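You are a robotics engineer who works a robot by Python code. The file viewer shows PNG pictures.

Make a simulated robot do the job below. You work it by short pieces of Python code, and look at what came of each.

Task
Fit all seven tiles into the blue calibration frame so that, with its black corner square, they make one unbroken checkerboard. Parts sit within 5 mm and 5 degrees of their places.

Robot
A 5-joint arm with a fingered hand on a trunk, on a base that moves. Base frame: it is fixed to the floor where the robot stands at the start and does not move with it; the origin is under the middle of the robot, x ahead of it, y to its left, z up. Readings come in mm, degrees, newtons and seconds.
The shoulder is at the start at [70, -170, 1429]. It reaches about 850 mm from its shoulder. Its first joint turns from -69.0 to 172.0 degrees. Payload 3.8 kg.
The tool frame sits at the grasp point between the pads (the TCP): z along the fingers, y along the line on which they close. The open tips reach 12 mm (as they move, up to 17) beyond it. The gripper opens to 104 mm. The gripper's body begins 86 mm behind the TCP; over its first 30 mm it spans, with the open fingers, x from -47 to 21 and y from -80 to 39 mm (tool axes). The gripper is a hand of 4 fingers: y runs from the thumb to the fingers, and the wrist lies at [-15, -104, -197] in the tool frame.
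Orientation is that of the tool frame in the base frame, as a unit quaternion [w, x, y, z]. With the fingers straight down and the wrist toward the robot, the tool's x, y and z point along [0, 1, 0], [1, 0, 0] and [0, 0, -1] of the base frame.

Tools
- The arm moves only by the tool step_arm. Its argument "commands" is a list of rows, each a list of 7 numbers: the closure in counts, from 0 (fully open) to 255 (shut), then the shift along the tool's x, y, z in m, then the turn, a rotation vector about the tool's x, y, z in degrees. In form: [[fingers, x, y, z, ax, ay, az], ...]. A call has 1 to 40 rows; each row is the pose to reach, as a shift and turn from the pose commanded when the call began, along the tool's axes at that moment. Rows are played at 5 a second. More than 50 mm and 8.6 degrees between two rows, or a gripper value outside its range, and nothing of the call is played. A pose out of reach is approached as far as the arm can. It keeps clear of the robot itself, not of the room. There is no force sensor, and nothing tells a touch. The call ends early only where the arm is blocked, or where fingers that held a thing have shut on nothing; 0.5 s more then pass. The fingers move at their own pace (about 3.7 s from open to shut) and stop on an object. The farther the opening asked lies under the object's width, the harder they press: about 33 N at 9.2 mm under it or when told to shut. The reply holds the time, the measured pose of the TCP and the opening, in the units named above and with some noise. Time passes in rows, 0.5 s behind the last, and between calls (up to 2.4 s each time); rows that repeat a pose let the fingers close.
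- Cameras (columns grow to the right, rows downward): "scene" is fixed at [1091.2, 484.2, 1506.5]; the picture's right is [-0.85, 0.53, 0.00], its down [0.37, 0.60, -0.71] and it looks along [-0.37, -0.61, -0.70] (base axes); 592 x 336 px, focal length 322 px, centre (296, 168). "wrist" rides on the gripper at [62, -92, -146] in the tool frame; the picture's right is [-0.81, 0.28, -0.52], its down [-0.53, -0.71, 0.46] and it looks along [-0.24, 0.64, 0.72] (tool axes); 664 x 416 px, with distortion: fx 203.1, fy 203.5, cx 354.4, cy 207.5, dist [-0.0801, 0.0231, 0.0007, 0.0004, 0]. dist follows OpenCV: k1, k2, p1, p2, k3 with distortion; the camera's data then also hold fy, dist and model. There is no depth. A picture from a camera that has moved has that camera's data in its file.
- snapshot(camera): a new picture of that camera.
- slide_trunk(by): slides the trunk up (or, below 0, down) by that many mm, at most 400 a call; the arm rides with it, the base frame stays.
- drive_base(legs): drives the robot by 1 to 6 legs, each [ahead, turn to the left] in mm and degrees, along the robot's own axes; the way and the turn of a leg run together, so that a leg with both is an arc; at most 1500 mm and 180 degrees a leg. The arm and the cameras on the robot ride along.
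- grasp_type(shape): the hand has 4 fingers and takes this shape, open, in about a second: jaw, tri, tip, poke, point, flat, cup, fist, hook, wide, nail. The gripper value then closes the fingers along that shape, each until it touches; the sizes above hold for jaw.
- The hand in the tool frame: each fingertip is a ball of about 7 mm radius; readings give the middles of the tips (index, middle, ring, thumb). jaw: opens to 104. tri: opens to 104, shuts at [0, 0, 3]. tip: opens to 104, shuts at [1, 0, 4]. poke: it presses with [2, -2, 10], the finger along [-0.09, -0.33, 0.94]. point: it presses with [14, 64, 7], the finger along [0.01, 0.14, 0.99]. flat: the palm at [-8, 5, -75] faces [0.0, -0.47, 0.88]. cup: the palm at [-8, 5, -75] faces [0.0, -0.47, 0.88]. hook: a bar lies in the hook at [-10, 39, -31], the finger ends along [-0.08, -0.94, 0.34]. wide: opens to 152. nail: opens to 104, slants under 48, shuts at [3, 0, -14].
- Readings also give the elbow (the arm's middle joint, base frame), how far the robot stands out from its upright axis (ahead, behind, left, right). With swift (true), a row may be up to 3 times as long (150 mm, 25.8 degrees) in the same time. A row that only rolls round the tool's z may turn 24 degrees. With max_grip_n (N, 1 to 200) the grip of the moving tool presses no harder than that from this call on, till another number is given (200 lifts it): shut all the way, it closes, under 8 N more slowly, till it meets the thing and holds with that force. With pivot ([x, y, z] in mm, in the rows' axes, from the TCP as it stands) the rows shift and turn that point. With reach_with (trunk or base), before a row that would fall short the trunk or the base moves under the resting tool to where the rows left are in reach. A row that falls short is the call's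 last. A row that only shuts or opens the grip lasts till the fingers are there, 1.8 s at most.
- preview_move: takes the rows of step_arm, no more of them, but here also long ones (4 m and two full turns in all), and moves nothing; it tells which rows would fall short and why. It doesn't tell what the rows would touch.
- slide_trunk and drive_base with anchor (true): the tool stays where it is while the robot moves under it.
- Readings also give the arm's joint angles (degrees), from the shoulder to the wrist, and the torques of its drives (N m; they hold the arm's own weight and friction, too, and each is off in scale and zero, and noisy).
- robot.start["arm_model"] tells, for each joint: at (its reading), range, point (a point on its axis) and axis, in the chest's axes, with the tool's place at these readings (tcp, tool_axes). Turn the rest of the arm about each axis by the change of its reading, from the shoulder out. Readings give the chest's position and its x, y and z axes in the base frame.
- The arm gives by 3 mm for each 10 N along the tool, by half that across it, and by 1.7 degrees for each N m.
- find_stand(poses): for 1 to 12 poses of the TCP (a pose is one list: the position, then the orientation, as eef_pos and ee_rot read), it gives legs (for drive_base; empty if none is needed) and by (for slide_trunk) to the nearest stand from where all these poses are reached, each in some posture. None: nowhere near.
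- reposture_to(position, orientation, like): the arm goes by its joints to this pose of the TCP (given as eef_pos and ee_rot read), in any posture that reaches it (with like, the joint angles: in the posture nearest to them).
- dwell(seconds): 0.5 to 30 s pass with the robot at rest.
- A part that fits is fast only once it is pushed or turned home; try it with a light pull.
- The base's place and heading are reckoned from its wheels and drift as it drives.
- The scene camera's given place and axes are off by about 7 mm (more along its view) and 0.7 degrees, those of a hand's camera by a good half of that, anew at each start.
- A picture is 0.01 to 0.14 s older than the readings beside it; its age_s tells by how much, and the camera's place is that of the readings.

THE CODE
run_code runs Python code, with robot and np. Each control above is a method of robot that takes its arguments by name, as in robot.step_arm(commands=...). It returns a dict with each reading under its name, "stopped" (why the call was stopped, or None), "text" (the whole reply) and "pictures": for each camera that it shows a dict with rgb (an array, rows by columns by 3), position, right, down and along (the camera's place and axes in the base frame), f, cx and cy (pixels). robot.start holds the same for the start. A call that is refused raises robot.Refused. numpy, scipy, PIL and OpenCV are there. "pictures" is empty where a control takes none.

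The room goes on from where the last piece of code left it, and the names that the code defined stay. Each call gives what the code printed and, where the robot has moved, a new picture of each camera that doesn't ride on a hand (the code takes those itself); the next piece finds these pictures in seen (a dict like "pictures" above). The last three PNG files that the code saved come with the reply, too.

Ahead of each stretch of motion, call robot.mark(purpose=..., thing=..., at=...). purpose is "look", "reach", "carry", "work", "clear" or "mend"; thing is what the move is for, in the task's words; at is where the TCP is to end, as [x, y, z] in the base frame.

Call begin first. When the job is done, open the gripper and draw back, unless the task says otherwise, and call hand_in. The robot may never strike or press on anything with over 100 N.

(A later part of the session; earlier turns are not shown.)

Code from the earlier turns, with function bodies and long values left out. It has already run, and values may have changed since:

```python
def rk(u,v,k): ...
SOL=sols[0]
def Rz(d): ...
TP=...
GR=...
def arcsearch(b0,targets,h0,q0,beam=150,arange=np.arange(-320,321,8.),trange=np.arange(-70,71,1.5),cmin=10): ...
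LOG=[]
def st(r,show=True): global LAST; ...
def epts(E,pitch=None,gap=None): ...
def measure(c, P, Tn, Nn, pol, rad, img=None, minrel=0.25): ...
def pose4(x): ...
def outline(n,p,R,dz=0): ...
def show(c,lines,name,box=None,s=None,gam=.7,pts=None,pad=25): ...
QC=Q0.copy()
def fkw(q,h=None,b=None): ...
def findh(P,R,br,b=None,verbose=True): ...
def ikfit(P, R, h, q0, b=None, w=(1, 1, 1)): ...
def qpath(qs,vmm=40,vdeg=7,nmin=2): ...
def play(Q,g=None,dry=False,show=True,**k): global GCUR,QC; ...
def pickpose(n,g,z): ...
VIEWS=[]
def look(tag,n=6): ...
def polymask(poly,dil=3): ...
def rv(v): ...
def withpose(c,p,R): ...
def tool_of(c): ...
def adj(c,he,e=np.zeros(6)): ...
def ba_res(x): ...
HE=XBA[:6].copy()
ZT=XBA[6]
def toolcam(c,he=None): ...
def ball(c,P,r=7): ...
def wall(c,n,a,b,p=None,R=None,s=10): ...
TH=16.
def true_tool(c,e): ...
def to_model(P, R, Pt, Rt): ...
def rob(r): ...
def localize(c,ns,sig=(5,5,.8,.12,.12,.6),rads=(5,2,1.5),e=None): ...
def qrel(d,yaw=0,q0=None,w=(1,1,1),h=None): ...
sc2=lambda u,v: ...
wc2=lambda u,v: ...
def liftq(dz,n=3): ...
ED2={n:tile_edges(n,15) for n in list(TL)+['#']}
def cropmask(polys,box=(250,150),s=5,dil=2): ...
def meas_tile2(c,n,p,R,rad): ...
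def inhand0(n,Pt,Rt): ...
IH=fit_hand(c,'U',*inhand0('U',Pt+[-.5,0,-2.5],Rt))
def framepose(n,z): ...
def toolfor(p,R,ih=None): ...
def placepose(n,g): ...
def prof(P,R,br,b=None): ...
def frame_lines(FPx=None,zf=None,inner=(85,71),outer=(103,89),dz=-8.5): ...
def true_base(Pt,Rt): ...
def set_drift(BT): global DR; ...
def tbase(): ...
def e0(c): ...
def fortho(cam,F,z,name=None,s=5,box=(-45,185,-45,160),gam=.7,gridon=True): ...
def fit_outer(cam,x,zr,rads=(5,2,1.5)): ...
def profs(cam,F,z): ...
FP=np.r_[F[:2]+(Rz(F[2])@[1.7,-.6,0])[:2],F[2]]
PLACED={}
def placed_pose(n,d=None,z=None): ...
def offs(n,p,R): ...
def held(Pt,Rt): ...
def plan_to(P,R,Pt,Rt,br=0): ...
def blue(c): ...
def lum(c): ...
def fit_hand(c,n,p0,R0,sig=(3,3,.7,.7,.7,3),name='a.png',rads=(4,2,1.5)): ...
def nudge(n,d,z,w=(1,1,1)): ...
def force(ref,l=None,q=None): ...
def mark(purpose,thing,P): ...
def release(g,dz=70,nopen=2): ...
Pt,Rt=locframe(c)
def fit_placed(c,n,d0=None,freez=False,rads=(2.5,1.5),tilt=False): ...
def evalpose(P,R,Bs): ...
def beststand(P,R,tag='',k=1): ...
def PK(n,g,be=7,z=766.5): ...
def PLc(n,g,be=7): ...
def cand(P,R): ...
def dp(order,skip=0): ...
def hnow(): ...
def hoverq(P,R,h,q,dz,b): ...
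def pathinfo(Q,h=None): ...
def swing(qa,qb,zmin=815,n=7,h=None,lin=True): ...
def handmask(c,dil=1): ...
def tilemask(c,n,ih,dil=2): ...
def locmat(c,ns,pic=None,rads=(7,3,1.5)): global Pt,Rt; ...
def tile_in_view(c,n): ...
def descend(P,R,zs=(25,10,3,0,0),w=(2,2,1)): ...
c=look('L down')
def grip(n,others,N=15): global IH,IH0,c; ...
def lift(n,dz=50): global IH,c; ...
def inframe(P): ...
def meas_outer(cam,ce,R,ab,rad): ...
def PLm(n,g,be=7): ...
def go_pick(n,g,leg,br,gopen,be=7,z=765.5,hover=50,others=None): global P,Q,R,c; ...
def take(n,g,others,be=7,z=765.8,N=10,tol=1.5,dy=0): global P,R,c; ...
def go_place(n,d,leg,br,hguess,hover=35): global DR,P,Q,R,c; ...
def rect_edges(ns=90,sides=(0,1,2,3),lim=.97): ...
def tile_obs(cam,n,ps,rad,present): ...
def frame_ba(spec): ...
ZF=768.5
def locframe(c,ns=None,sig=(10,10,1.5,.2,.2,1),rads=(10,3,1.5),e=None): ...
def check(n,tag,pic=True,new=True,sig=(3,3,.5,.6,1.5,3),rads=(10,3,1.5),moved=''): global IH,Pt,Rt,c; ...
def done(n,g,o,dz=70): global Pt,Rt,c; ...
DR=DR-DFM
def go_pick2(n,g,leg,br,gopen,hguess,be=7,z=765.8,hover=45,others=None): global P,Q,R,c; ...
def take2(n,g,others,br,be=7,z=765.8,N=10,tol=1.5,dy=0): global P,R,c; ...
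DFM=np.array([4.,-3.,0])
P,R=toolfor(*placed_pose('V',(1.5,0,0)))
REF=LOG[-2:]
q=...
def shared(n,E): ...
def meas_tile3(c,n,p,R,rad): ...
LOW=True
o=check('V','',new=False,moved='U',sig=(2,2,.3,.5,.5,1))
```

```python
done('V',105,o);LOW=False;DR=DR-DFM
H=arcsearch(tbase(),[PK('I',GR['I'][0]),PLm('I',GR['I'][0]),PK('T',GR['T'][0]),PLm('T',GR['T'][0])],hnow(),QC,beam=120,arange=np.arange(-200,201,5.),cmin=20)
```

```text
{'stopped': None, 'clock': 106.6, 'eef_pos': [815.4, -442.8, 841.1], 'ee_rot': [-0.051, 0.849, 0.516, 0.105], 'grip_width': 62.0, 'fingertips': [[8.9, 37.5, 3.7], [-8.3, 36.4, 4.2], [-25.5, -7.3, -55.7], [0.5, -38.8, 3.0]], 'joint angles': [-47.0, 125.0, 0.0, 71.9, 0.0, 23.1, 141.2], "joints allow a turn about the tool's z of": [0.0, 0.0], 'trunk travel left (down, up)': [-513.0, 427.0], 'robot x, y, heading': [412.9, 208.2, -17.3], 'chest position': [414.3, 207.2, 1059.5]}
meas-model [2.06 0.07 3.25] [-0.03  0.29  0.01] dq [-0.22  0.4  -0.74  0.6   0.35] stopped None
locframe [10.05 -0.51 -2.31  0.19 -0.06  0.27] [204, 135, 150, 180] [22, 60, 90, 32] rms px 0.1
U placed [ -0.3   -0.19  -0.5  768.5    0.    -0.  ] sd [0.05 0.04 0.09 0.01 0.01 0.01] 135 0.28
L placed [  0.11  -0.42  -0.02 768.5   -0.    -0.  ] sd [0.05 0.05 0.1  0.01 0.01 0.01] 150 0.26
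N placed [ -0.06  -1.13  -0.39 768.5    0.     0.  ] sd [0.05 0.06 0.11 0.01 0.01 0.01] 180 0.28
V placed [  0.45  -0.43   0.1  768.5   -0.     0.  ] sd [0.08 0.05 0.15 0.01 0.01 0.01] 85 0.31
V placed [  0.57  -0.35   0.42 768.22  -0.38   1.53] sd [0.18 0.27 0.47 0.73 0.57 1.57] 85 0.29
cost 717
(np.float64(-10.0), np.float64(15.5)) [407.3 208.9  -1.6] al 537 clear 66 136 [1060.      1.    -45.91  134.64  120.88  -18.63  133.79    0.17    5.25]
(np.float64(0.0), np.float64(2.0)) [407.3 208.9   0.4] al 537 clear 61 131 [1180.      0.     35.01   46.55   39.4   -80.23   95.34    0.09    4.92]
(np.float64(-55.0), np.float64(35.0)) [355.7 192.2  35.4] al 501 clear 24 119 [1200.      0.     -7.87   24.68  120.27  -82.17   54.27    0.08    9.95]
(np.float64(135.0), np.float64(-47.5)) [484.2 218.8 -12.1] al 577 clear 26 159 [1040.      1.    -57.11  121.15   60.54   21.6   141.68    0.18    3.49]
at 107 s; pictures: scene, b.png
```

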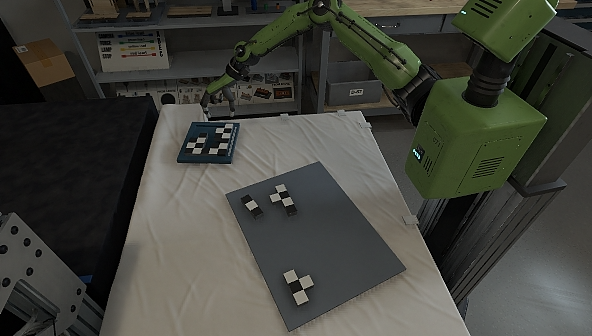

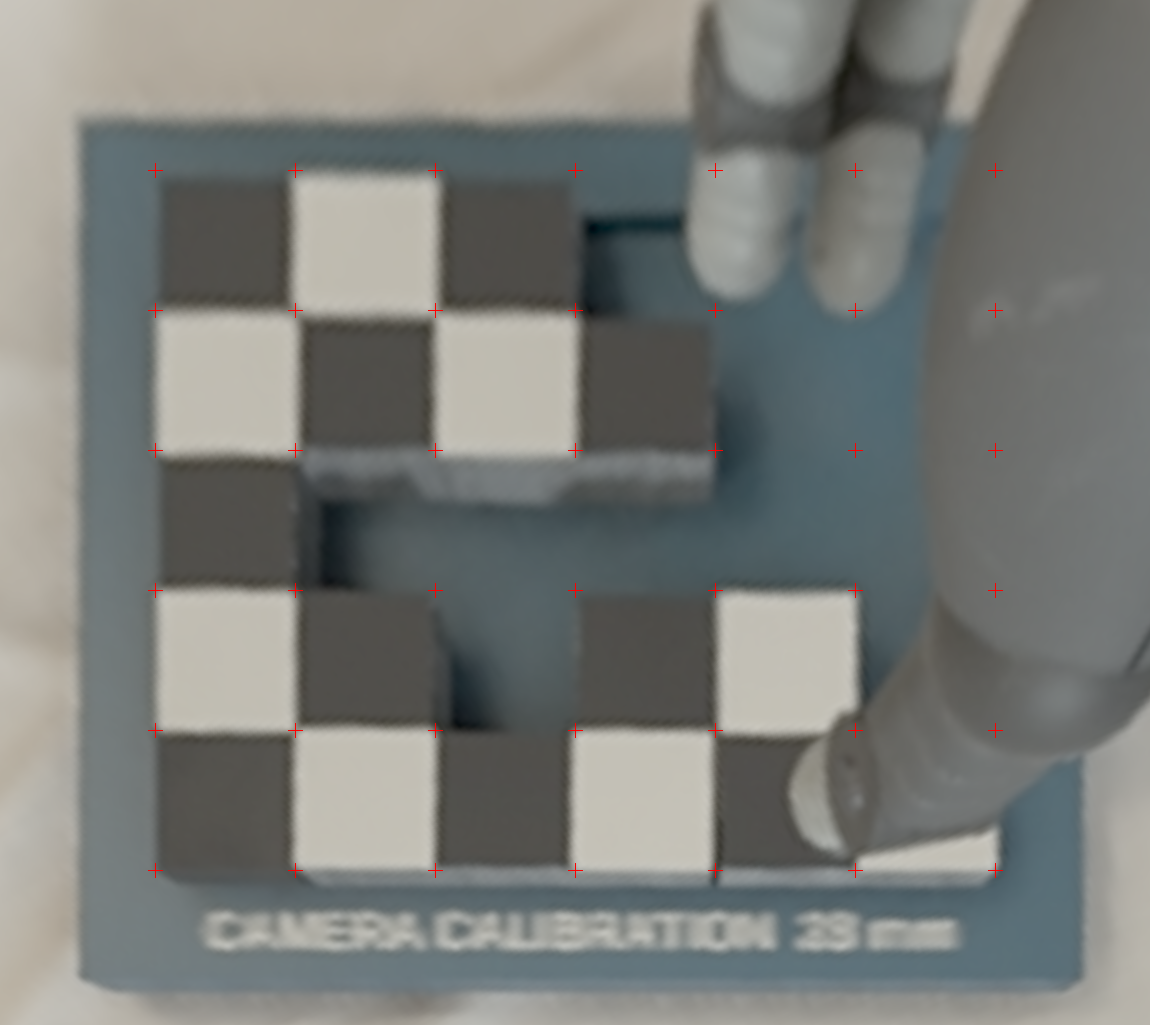

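```python
if go_pick2('I',GR['I'][0],[[-10,17.3]],1,152,1070,others='IY'):
    show(adj(c,HE,c['e']),sum([outline(n,*pose4([*TP[n],ZT])) for n in 'IYT'],[]),'b.png',box=(0,0,664,416),s=2)
    print(Pt-P)
```

```text
None [408.08 209.25   0.45] (np.float64(60.29881686820909), np.float64(131.40446397425632))
findh [(np.float64(1072.2341327385009), array([-46.23, 129.11, 121.04, -20.01, 129.95]), np.float64(-0.20075034613233605))]
[[ 986. -275.  890. 1230. 1075.   13.]
 [ 966. -186.  854. 1241. 1041.   10.]
 [ 908. -104.  822. 1245. 1013.    8.]]
{'stopped': None, 'clock': 111.6, 'eef_pos': [875.9, -80.6, 812.7], 'ee_rot': [-0.045, 0.674, 0.736, 0.042], 'grip_width': 43.1, 'fingertips': [[9.4, 27.9, 4.4], [-9.5, 28.1, 4.5], [-25.7, -6.8, -55.3], [0.2, -29.0, 3.5]], 'joint angles': [-46.0, 129.5, 0.0, 120.9, 0.0, -19.7, 130.5], "joints allow a turn about the tool's z of": [0.0, 0.0], 'trunk travel left (down, up)': [-569.0, 371.0], 'robot x, y, heading': [405.5, 209.8, 0.2], 'chest position': [404.0, 209.1, 1115.1]}
meas-model [1.93 0.92 3.65] [ 0.06 -0.02  0.08] dq [ 0.23  0.39 -0.14  0.31  0.55] stopped None
loc [ 5.67  1.44 -0.48  0.05  0.02  0.07] {'I': 26, 'Y': 108} rms 0.56
a.png (158, 213, 398, 416) 5
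b.png (0, 0, 664, 416) 2
[ 1.84 -0.16 45.04]
at 112 s; pictures: scene, a.png, b.png
```

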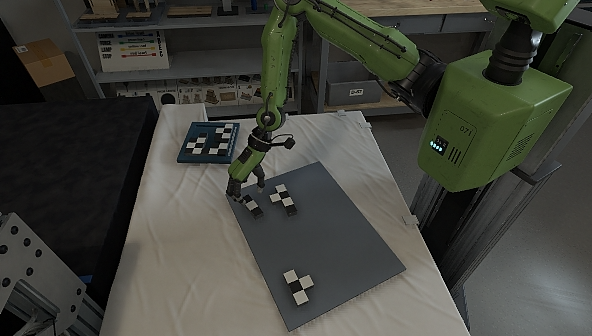

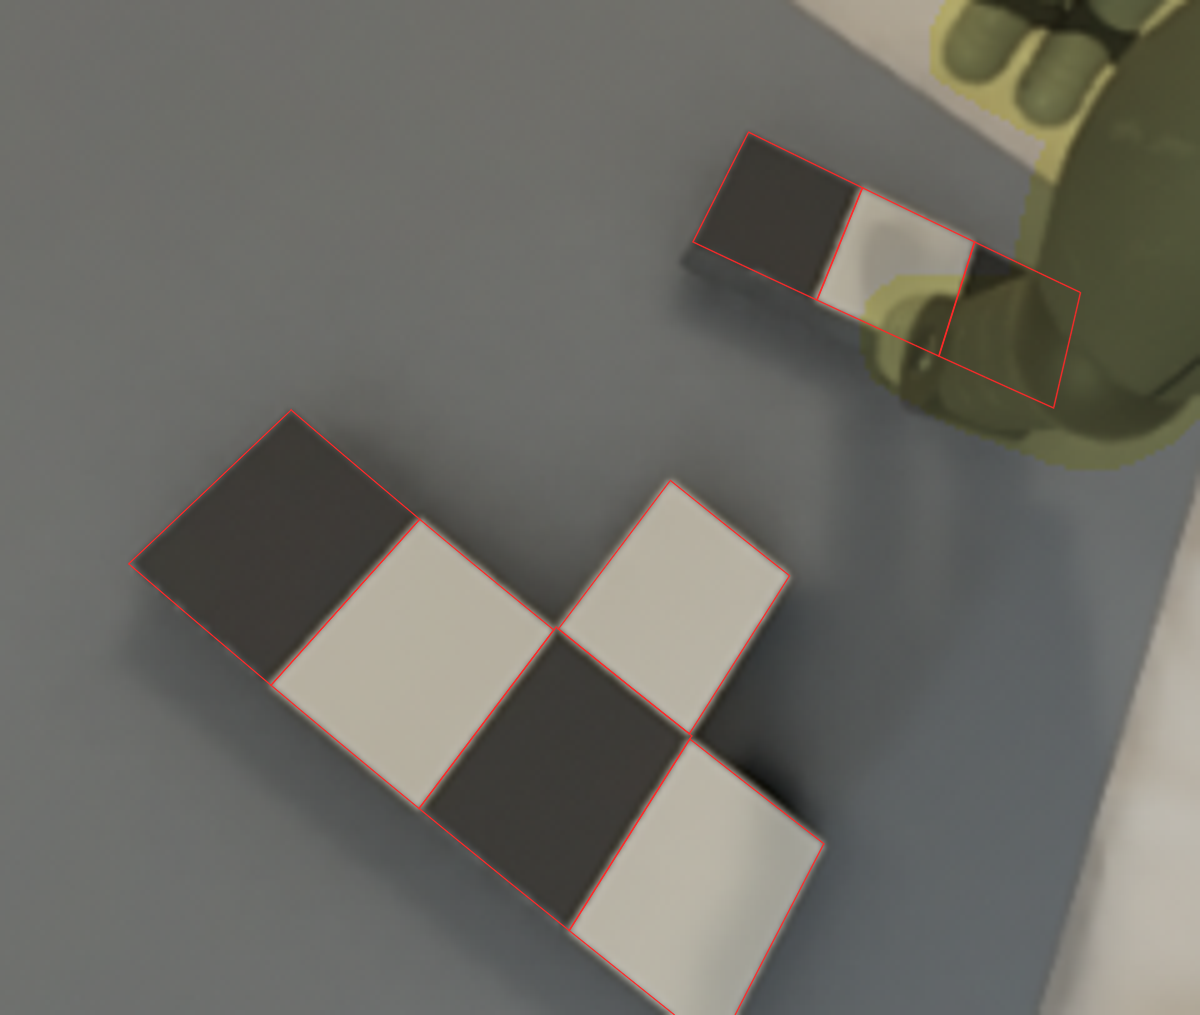

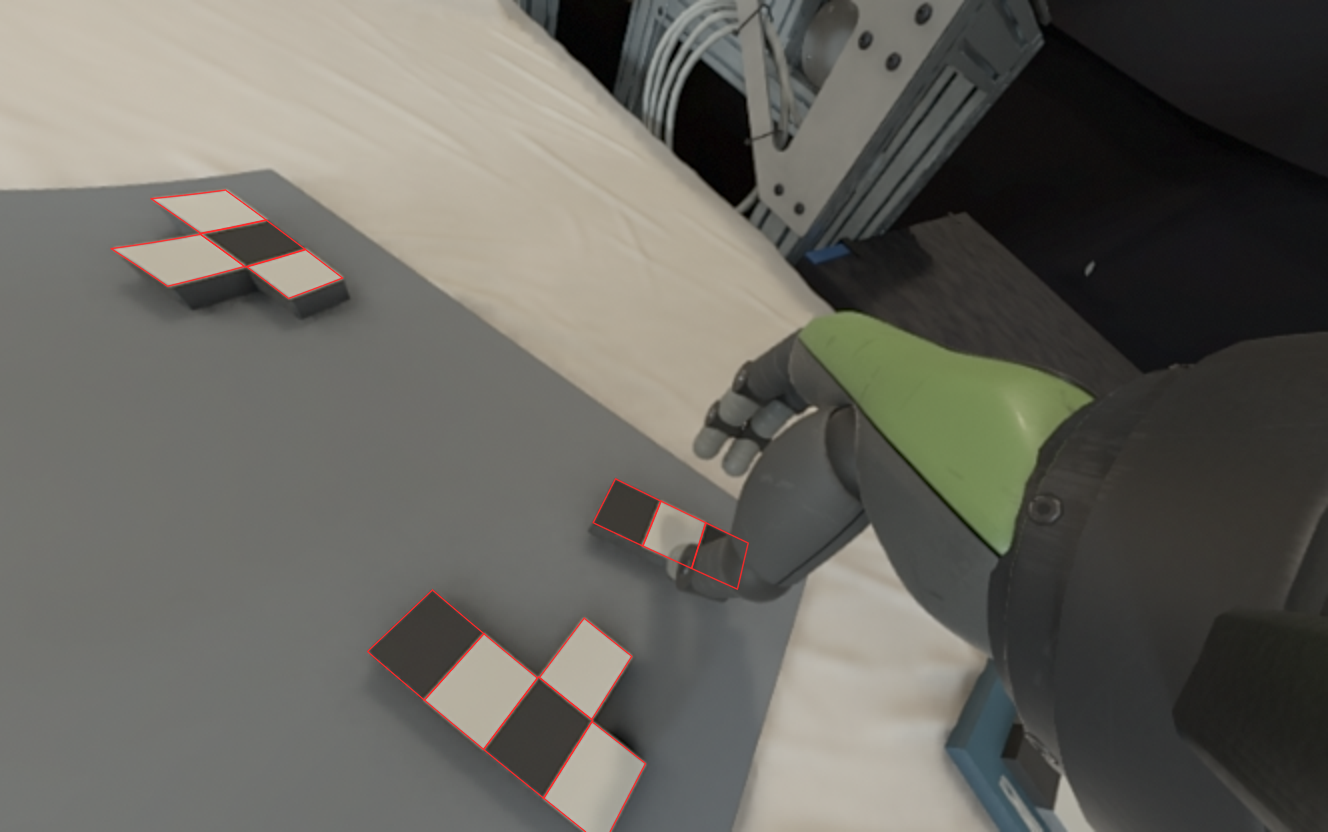

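```python
locmat(c,'IYT',rads=(3,1.5));TP['I']=tile_in_view(c,'I');TP['Y']=tile_in_view(c,'Y')
st(robot.slide_trunk(by=float(766.0-Pt[2])),False)
c=look('I down');locmat(c,'IYT',rads=(3,1.5));print(Pt-P,Pt)
if np.abs(Pt-P)[:2].max()<3 and abs(Pt[2]-766)<.8:
    grip('I','YT',10);lift('I');IH0=IH
    P,R=toolfor(*placed_pose('I',(2,2,0)));DR=DR+DFM;prof(P,R,0,tbase());print(P,R)
```

```text
loc [ 5.72  1.57 -0.51  0.06  0.03  0.16] {'I': 26, 'Y': 108, 'T': 91} rms 0.52
I vs map [ 0.04  0.28 -0.06]
Y vs map [-0.04 -0.01  0.06]
loc [ 5.86  2.21 -1.27  0.15 -0.04  0.31] {'I': 18, 'Y': 101, 'T': 88} rms 0.55
[2.01 0.37 0.82] [881.83 -78.   766.62]
{'stopped': None, 'clock': 114.6, 'eef_pos': [877.8, -80.3, 767.1], 'ee_rot': [-0.047, 0.676, 0.735, 0.041], 'grip_width': 21.8, 'fingertips': [[9.2, 17.3, 4.9], [-8.4, 17.8, 4.2], [-26.0, -7.4, -61.8], [0.1, -20.1, 2.7]], 'joint angles': [-46.2, 129.8, 0.0, 120.7, 0.0, -19.6, 130.8], "joints allow a turn about the tool's z of": [0.0, 0.0], 'trunk travel left (down, up)': [-524.0, 416.0], 'robot x, y, heading': [405.5, 209.8, 0.2], 'chest position': [403.7, 210.1, 1072.3]}
meas-model [4.13 0.22 0.85] [ 0.12  0.24 -0.15] dq [ 0.03  0.69 -0.34  0.41  0.85] stopped None
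loc [ 3.34  2.41 -1.35  0.13 -0.06  0.23] {'Y': 47, 'T': 39} rms 0.46
inhand [ 0.37 -3.02 -0.04 -0.24  0.1  -1.56] sd [0.1  0.32 0.33 0.4  0.47 0.46] 52 0 rms 0.43
a.png (280, 194, 420, 308) 9
tile z 766.3522300039378 tips below top [3.9, 5.4, -58.1, 2.5]
meas-model [ 1.33 -0.25  2.58] [ 0.06 -0.02 -0.17] dq [ 0.26  0.19 -0.06  0.04  0.37] stopped None
22.4 [[9.3, 17.0, 4.5], [-8.4, 17.8, 4.2], [-25.2, -4.7, -66.3], [0.1, -20.1, 2.7]]
inhand [ 0.14  0.02 -0.16  0.89 -1.2  -0.45] sd [0.13 0.39 0.57 0.67 1.27 0.51] 57 0 rms 0.26
a.png (280, 195, 420, 307) 9
[(1020, 2.69, 58), (1040, 3.19, 57), (1060, 3.32, 56), (1080, 3.12, 54), (1100, 2.6, 52), (1120, 1.78, 49), (1140, 0.66, 45), (1160, -0.77, 41), (1180, -2.6, 36), (1200, -5.07, 29)]
[ 842.29 -492.9   768.3 ] [[ 0.81 -0.57  0.11]
 [-0.56 -0.82 -0.09]
 [ 0.14  0.01 -0.99]]
at 117 s; pictures: scene, a.png
```

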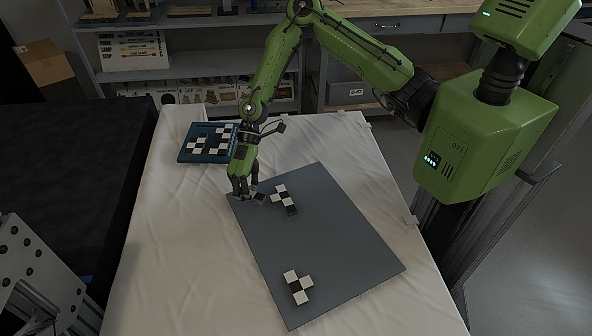

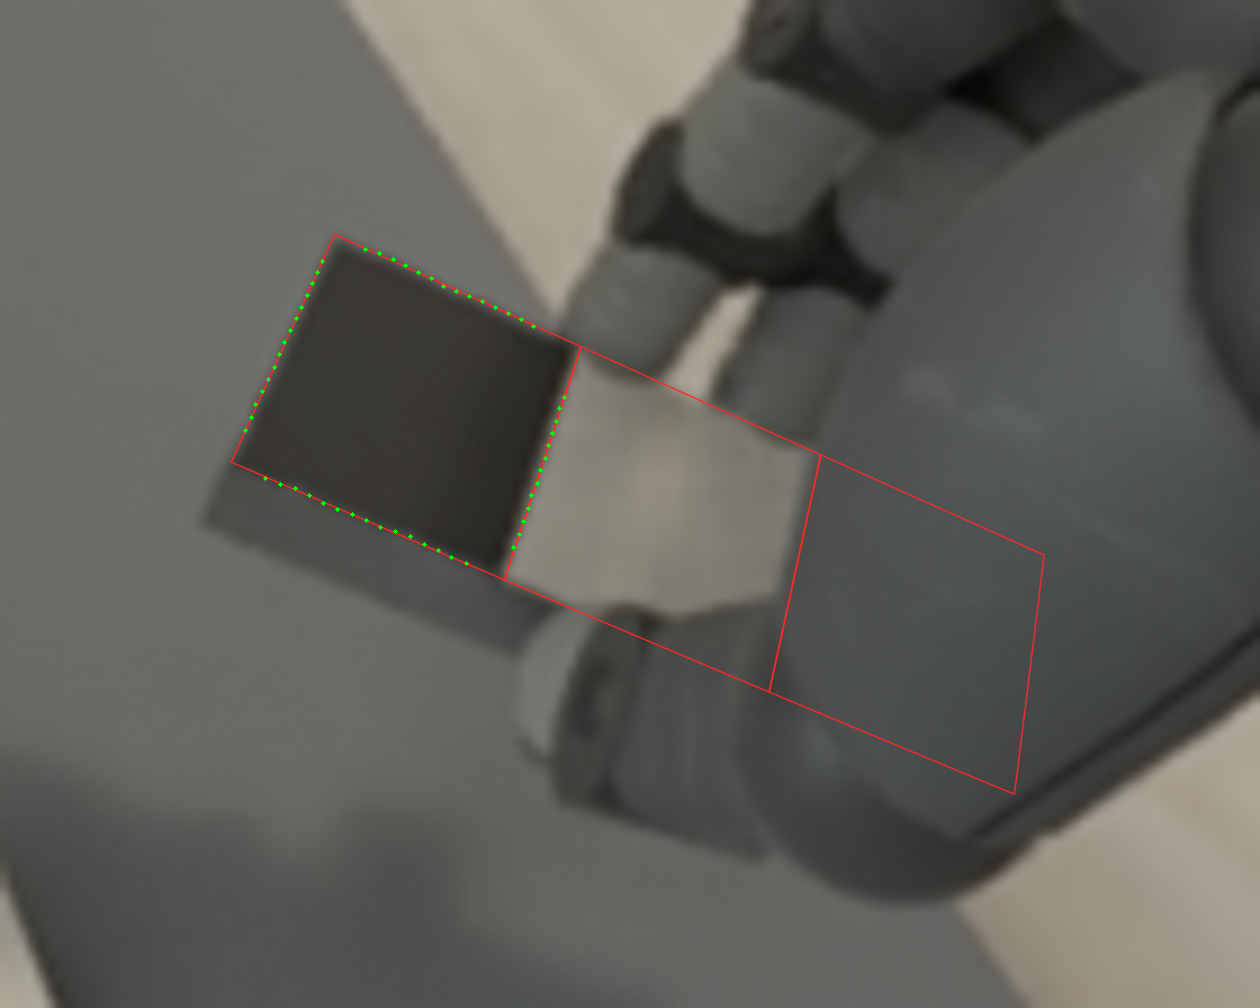

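```python
if go_place('I',(2,2,0),None,0,1150,hover=35):
    o=check('I','I over')
    q,by=plan_to(*toolfor(*placed_pose('I',(2,2,0))),Pt,Rt,0)
```

```text
findh [(np.float64(1149.8479022708905), array([ 34.88,  48.47,  44.22, -85.18,  96.48]), np.float64(-0.07113253919210043))]
trunk above -78.34790227089047
[[ 892.  -93.  938. 1305. 1115.   11.]
 [ 932. -185.  925. 1267. 1092.   14.]
 [ 936. -289.  907. 1219. 1059.   19.]
 [ 917. -388.  891. 1167. 1027.   25.]
 [ 887. -474.  882. 1115. 1002.   29.]
 [ 857. -535.  873. 1066.  989.   30.]
 [ 830. -566.  859. 1037.  990.   27.]
 [ 813. -560.  840. 1027.  997.   19.]
 [ 835. -506.  817. 1027. 1005.    9.]]
{'stopped': None, 'clock': 124.2, 'eef_pos': [835.5, -491.6, 818.3], 'ee_rot': [0.026, 0.953, -0.294, 0.07], 'grip_width': 21.9, 'fingertips': [[8.7, 17.0, 3.1], [-8.7, 18.4, 3.2], [-25.2, -4.7, -66.3], [-0.1, -19.8, 3.0]], 'joint angles': [34.7, 48.5, 0.0, 45.1, 0.0, -85.6, 96.6], "joints allow a turn about the tool's z of": [0.0, 0.0], 'trunk travel left (down, up)': [-648.0, 292.0], 'robot x, y, heading': [405.5, 209.8, 0.2], 'chest position': [403.7, 210.2, 1195.7]}
meas-model [3.1  0.63 2.97] [-0.15 -0.19  0.31] dq [-0.18  0.03  0.88 -0.42  0.12] stopped None
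inhand [-0.08 -0.18  0.2  -0.4   0.5   1.19] sd [0.11 0.29 0.39 0.38 0.91 0.47] 74 15 rms 0.37
locframe [ 6.88  1.8  -1.37 -0.03 -0.08  0.28] [202, 95, 0, 118, 61] [35, 117, 0, 50] rms px 0.18
HELD OFF [ 0.47  1.97 48.35  0.69 -0.42 -0.64]
a.png (114, 195, 420, 416) 4
findh [(np.float64(1151.901231684157), array([ 35.63,  48.4 ,  42.48, -84.08,  95.22]), np.float64(-0.07546599871663666))]
q [ 35.69  48.32  42.24 -83.89  95.24] [ 0. -0. -0. -0. -0.  0.] trunk by -43.79876831584306
at 124 s; pictures: scene, a.png
```

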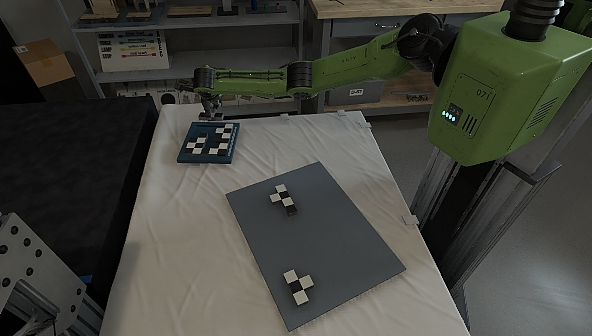

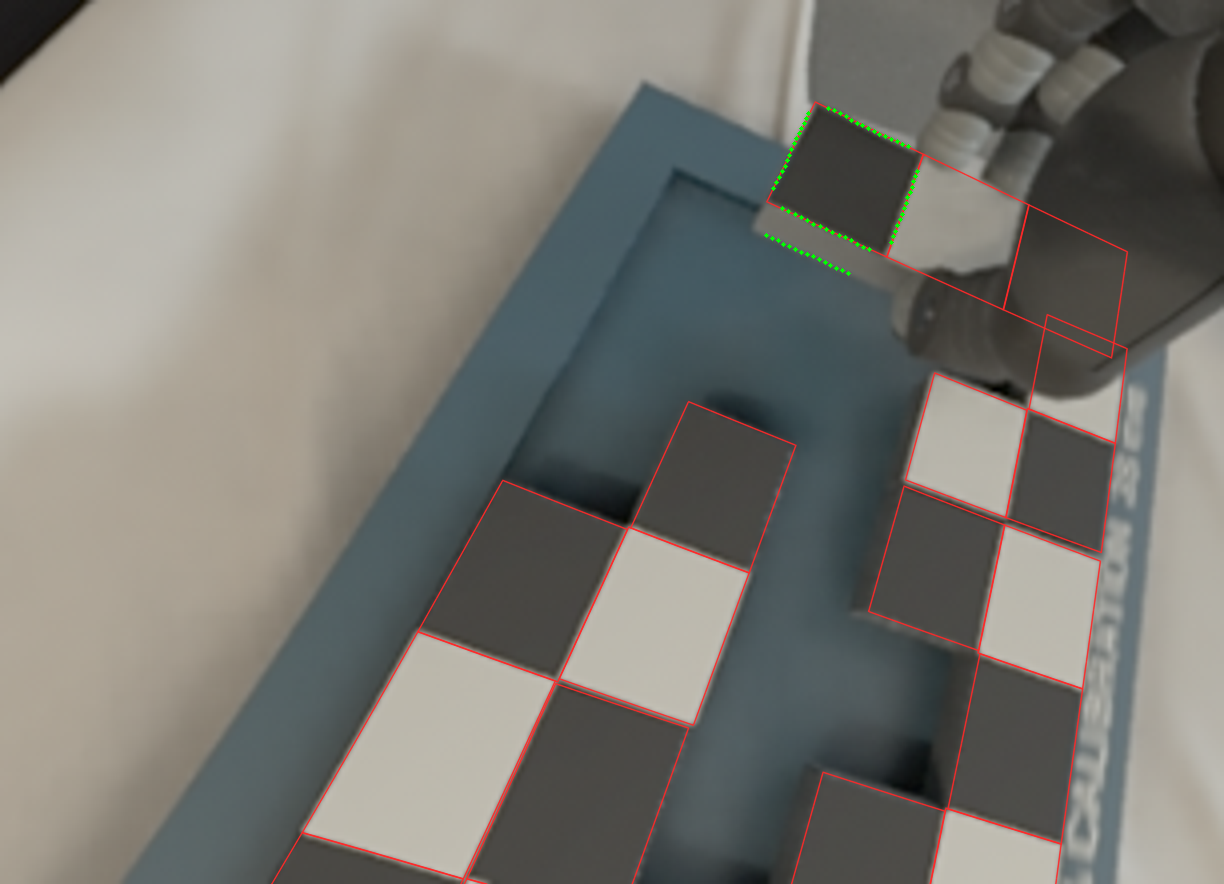

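```python
IH0=IH
play(qpath([q]),show=False);o=check('I','I low',pic=False)
if o[0]>1.2 and o[1]>.8:
    st(robot.slide_trunk(by=-(o[2]-9)),False);REF=LOG[-2:];o=check('I','I mid',pic=False)
    q=nudge('I',(-.1,.3,0),8.3);qm=(q+QC)/2;play([qm,q,q],show=False);print('force',force(REF))
    o=check('I','I mid2',moved='V')
```

```text
meas-model [1.87 1.14 1.65] [-0.29 -0.12 -0.06] dq [-0.29 -0.02  0.86 -0.41  0.36] stopped None
inhand [-0.03  0.29  0.12 -0.21 -0.13 -0.3 ] sd [0.11 0.29 0.38 0.38 0.95 0.48] 74 15 rms 0.36
locframe [ 7.47  0.57 -1.81  0.03  0.07  0.34] [203, 91, 0, 111, 64] [37, 117, 0, 49] rms px 0.17
HELD OFF [ 2.99  1.48 42.92 -0.15 -0.2  -0.02]
inhand [-0.63  0.33  0.3  -0.33 -0.89 -0.4 ] sd [0.14 0.33 0.43 0.38 0.95 0.54] 66 15 rms 0.39
locframe [ 7.31 -0.12 -0.1   0.05  0.1   0.34] [218, 75, 0, 100, 62] [53, 113, 0, 52] rms px 0.18
HELD OFF [ 2.6   0.48  9.24 -0.93 -0.35 -0.01]
nudge [ 1.29  2.38 -0.93] ori err [-0.57 -0.39  0.21] dq [-0.73 -0.18  1.12 -0.39  1.06]
meas-model [0.87 0.96 3.57] [-0.07 -0.07  0.22] dq [ 0.05  0.06  0.44 -0.32 -0.2 ] stopped None
force [ 0.28  0.62 -1.37]
inhand [-0.57  0.21  0.19 -0.31 -0.78 -0.4 ] sd [0.15 0.32 0.43 0.38 0.94 0.55] 64 15 rms 0.38
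locframe [ 6.25  0.55 -0.59  0.02  0.07  0.29] [218, 85, 0, 103] [51, 115, 0, 52] rms px 0.18
HELD OFF [ 0.47  1.24  8.53 -0.45 -0.37 -0.04]
V placed [  0.52  -0.32   0.38 768.5   -0.     0.  ] sd [0.07 0.08 0.19 0.01 0.01 0.01] 53 0.44
a.png (42, 195, 440, 416) 3
at 127 s; pictures: scene, a.png
```

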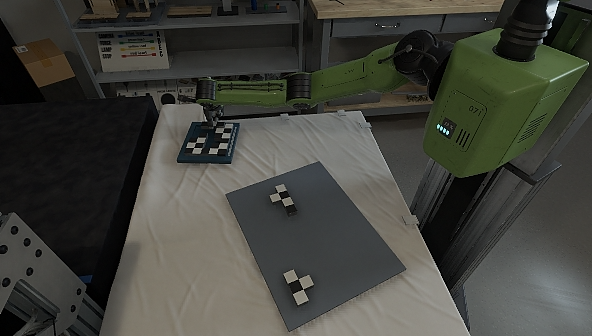

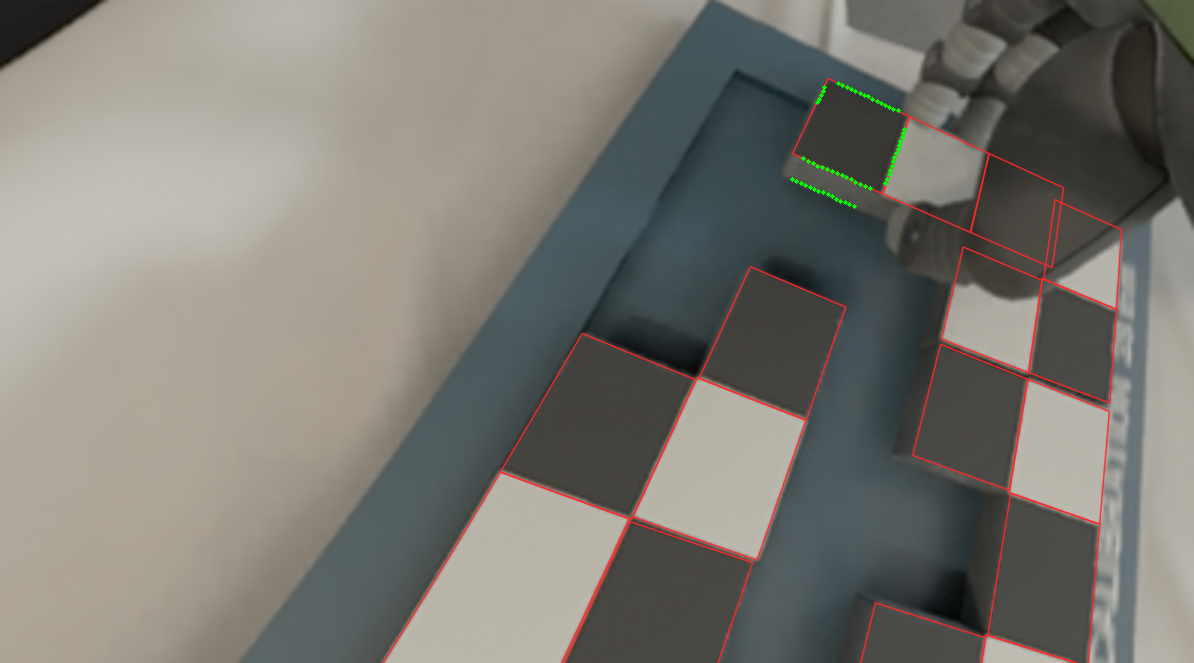

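```python
def shift(d,yaw=0):
    q,e=qrel(Rz(FP[2])@np.array(d,float),yaw);play([q,q],show=False)
shift([-.55,-1.4,-1]);o=check('I','I mid3',pic=False)
st(robot.slide_trunk(by=-(o[2]-2.2)),False);print('force',force(REF));LOW=False;o=check('I','I in',moved='V')
fortho(adj(c,HE,c['e']),FP,ZF,'b.png',s=7,box=(60,185,-20,150),gam=.6)
```

```text
meas-model [0.16 1.55 1.97] [-0.07 -0.1   0.18] dq [ 0.04  0.02  0.49 -0.4  -0.14] stopped None
inhand [-0.64  0.31  0.37 -0.32 -0.48 -0.83] sd [0.14 0.31 0.42 0.38 0.95 0.54] 68 16 rms 0.46
locframe [ 6.38 -0.84  0.69  0.08  0.06  0.26] [219, 88, 0, 102, 50] [53, 114, 0, 52] rms px 0.18
HELD OFF [-0.13 -0.42  7.07 -0.27 -0.63  0.32]
force [ 0.49  1.35 -2.42]
inhand [-0.61  0.31  0.2  -0.11 -0.34 -1.13] sd [0.16 0.31 0.44 0.38 0.95 0.54] 61 16 rms 0.33
locframe [ 7.23 -0.49 -0.26 -0.05  0.1   0.28] [219, 84, 0, 102] [52, 114, 0, 53] rms px 0.19
HELD OFF [-0.56 -0.15  1.91 -0.13 -0.46  0.67]
V placed [  0.25  -0.27   0.66 768.5    0.     0.  ] sd [0.07 0.06 0.17 0.01 0.01 0.01] 55 0.37
a.png (20, 195, 443, 416) 3
at 128 s; pictures: scene, a.png, b.png
```

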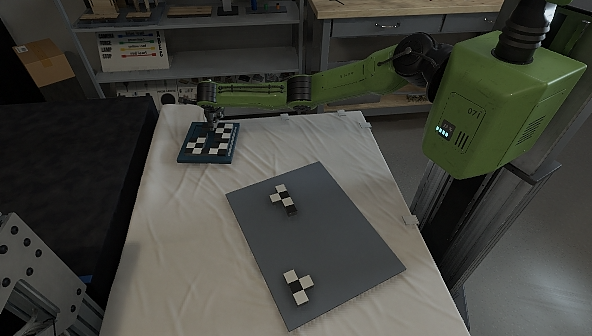

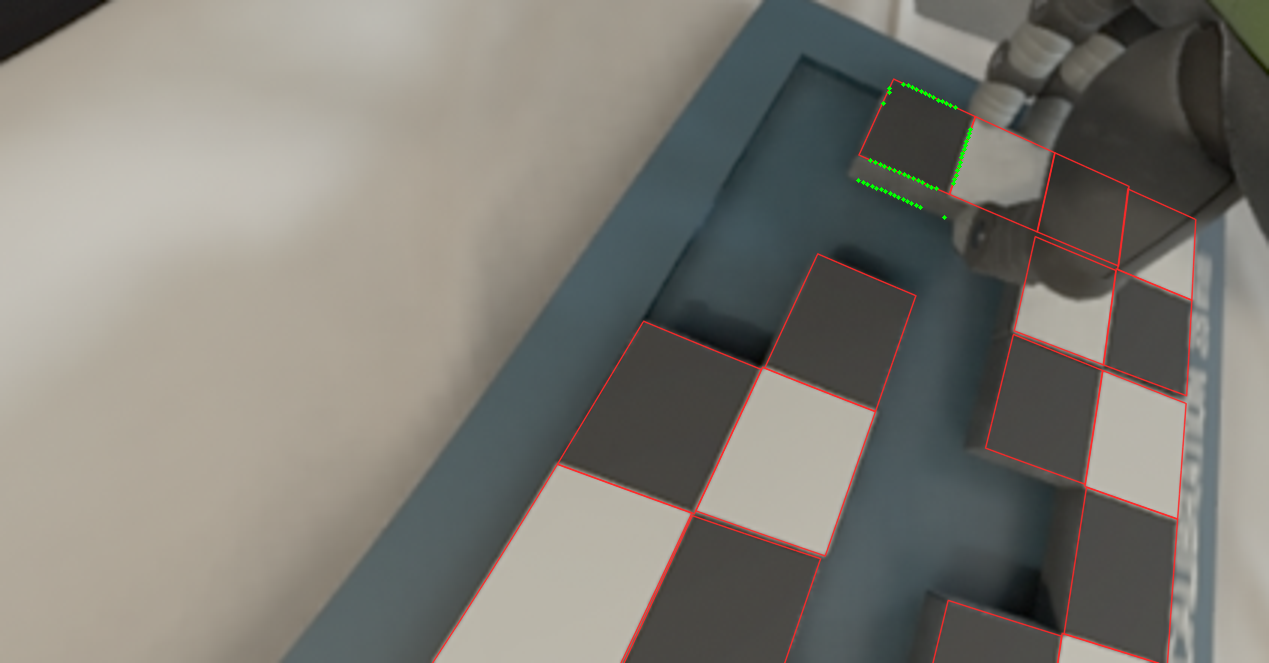

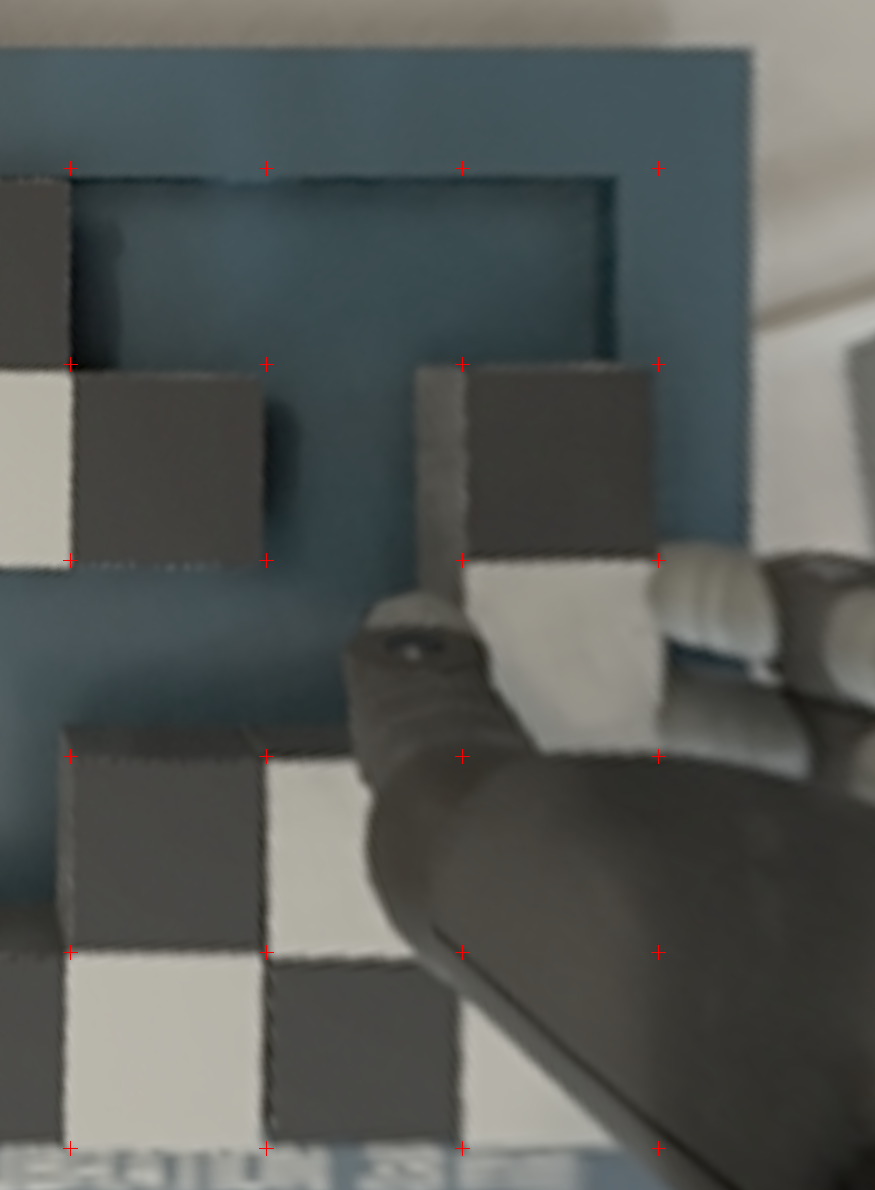

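```python
shift([1.3,-.2,.3],-.3);o=check('I','I seat',pic=False);print('force',force(REF))
done('I',170,o);DR=DR-DFM
H=arcsearch(tbase(),[PK('T',GR['T'][0]),PLm('T',GR['T'][0])],hnow(),QC,beam=120,arange=np.arange(-200,201,5.),cmin=20)
```

```text
meas-model [0.62 0.84 0.77] [-0.07 -0.09  0.07] dq [-0.    0.04  0.57 -0.52  0.05] stopped None
inhand [-0.57  0.21  0.15 -0.32 -0.27 -0.92] sd [0.16 0.32 0.44 0.39 0.96 0.56] 61 16 rms 0.36
locframe [ 8.52 -0.82  0.31 -0.05  0.02  0.33] [218, 81, 0, 100, 54] [53, 114, 0, 51] rms px 0.19
HELD OFF [ 0.66 -0.93  2.47 -0.03 -0.61 -0.06]
force [-0.91  0.23 -0.31]
{'stopped': None, 'clock': 131.4, 'eef_pos': [834.4, -490.3, 843.1], 'ee_rot': [0.033, 0.951, -0.301, 0.056], 'grip_width': 34.4, 'fingertips': [[9.1, 25.3, 4.2], [-8.1, 24.3, 3.2], [-25.5, -7.1, -55.3], [0.2, -25.9, 2.5]], 'joint angles': [37.0, 51.5, 0.0, 52.8, 0.0, -96.3, 93.0], "joints allow a turn about the tool's z of": [0.0, 0.0], 'trunk travel left (down, up)': [-609.0, 331.0], 'robot x, y, heading': [405.5, 209.8, 0.2], 'chest position': [405.3, 210.3, 1157.3]}
meas-model [1.62 0.54 2.38] [-0.1  -0.22  0.16] dq [ 0.15  0.01  0.59 -0.37 -0.02] stopped None
locframe [ 7.75  1.08 -0.21  0.13  0.12  0.2 ] [239, 93, 3, 120, 84] [75, 117, 0, 47] rms px 0.18
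U placed [ -0.54  -0.28  -0.15 768.5    0.     0.  ] sd [0.05 0.06 0.13 0.01 0.01 0.01] 93 0.6
L placed [  0.13   0.     0.17 768.5    0.     0.  ] sd [1.18 5.   2.33 0.01 0.01 0.01] 4 0.09
N placed [ -0.02  -1.1   -0.34 768.5   -0.     0.  ] sd [0.03 0.03 0.08 0.01 0.01 0.01] 120 0.31
V placed [  0.3   -0.51   0.13 768.5   -0.     0.  ] sd [0.08 0.08 0.23 0.01 0.01 0.01] 84 0.62
I placed [  0.34  -0.23  -0.58 768.5    0.     0.  ] sd [0.08 0.09 0.23 0.01 0.01 0.01] 60 0.42
I placed [  0.31  -0.19  -0.65 768.57   0.14   0.56] sd [0.67 0.3  0.68 1.68 1.64 1.21] 60 0.4
cost 524
(np.float64(-55.0), np.float64(35.0)) [352.5 193.1  35.5] al 500 clear 27 121 [1210.      0.     -8.11   24.52  118.3   -80.02   54.35    0.08    9.69]
(np.float64(115.0), np.float64(-44.5)) [461.7 218.9  -9. ] al 568 clear 39 154 [1040.      1.    -58.21  119.64   56.94   23.21  142.8     0.19    3.77]
at 131 s; pictures: scene, b.png
```

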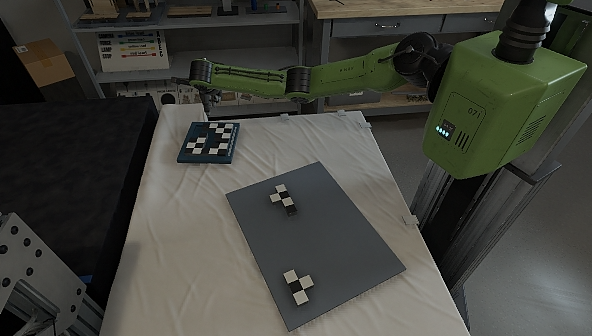

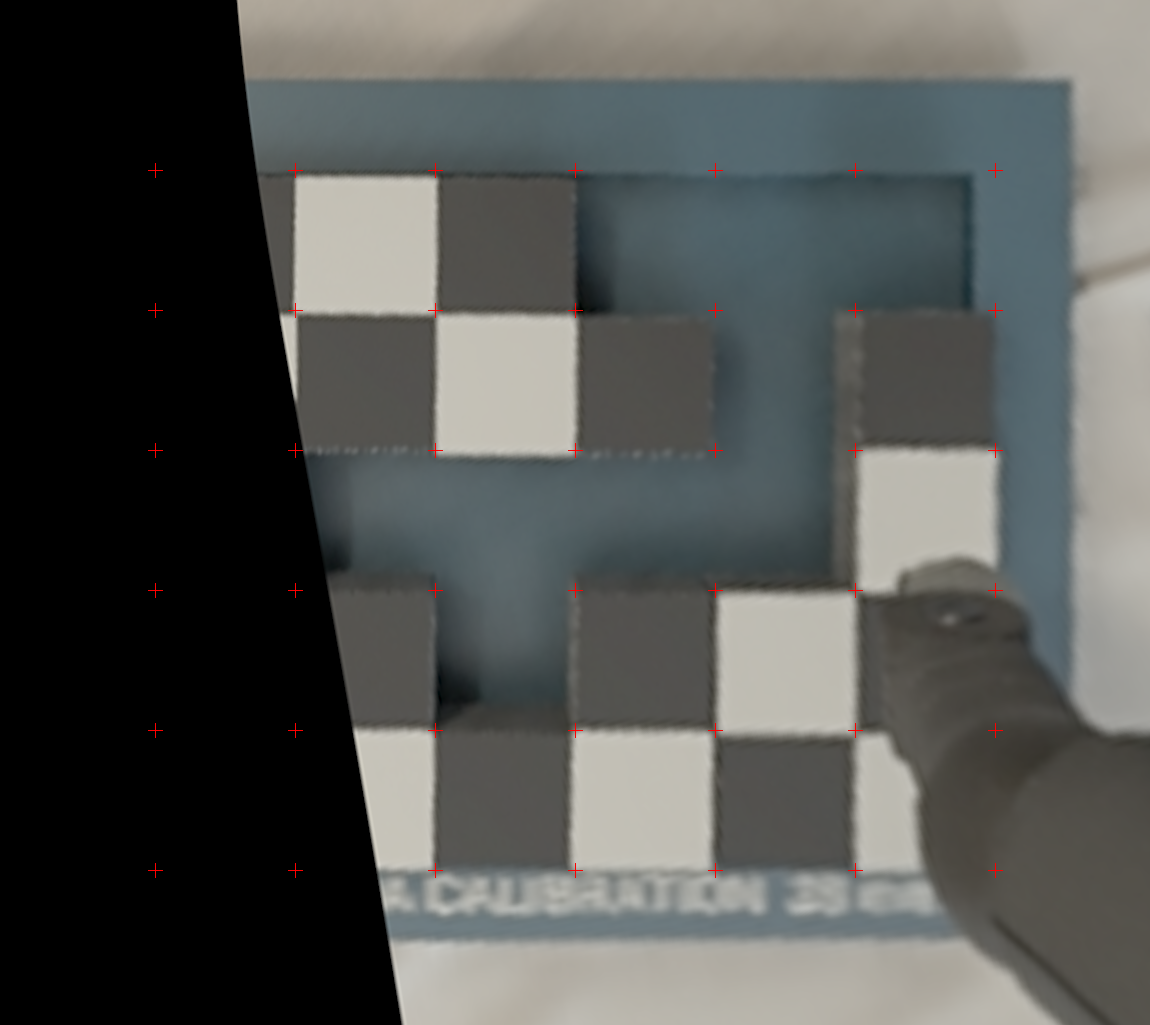

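```python
GR['T'][0]=(-31,4.0,3.5)
go_pick('T',GR['T'][0],[[-55,35]],0,85,others='T')
print(Pt-P);_=descend(P,R,(38,22,9,2,0))
```

```text
None [352.16 192.14  35.11] (np.float64(27.684458595006177), np.float64(120.07432036705444))
findh [(np.float64(1202.7981873933454), array([ -7.4 ,  24.44, 119.18, -81.38,  53.72]), np.float64(-0.07390899669770494))]
hover ori err [-0.    0.01 -0.   -1.12 -0.86  2.26]
[[1106. -127.  884. 1047. 1075.    7.]
 [1107.  -50.  870. 1013. 1057.    7.]
 [1079.   38.  855.  976. 1041.    7.]
 [1017.  123.  838.  938. 1025.    7.]
 [ 925.  182.  822.  905. 1012.    6.]]
{'stopped': None, 'clock': 138.6, 'eef_pos': [882.1, 194.0, 816.1], 'ee_rot': [-0.03, 0.76, 0.648, 0.047], 'grip_width': 70.1, 'fingertips': [[9.1, 41.9, 4.4], [-7.9, 42.3, 3.9], [-25.5, -7.1, -55.3], [0.0, -43.3, 3.0]], 'joint angles': [-3.9, 25.8, 0.0, 126.5, 0.0, -92.7, 54.7], "joints allow a turn about the tool's z of": [0.0, 0.0], 'trunk travel left (down, up)': [-655.0, 285.0], 'robot x, y, heading': [356.1, 194.1, 34.7], 'chest position': [353.8, 194.5, 1204.4]}
meas-model [-3.32  1.25 -1.  ] [ 0.17 -0.05  0.14] dq [-0.18 -0.02  0.44 -0.1   0.14] stopped None
loc [ 4.06  1.31 -0.51  0.02  0.07  0.07] {'T': 50} rms 0.38
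a.png (272, 206, 395, 323) 9
[ 3.15 -1.18 50.45]
move [ -3.14   1.19 -50.45] final err [ 0.   -0.    0.    0.13  0.09 -0.25]
at 139 s; pictures: scene, a.png
```

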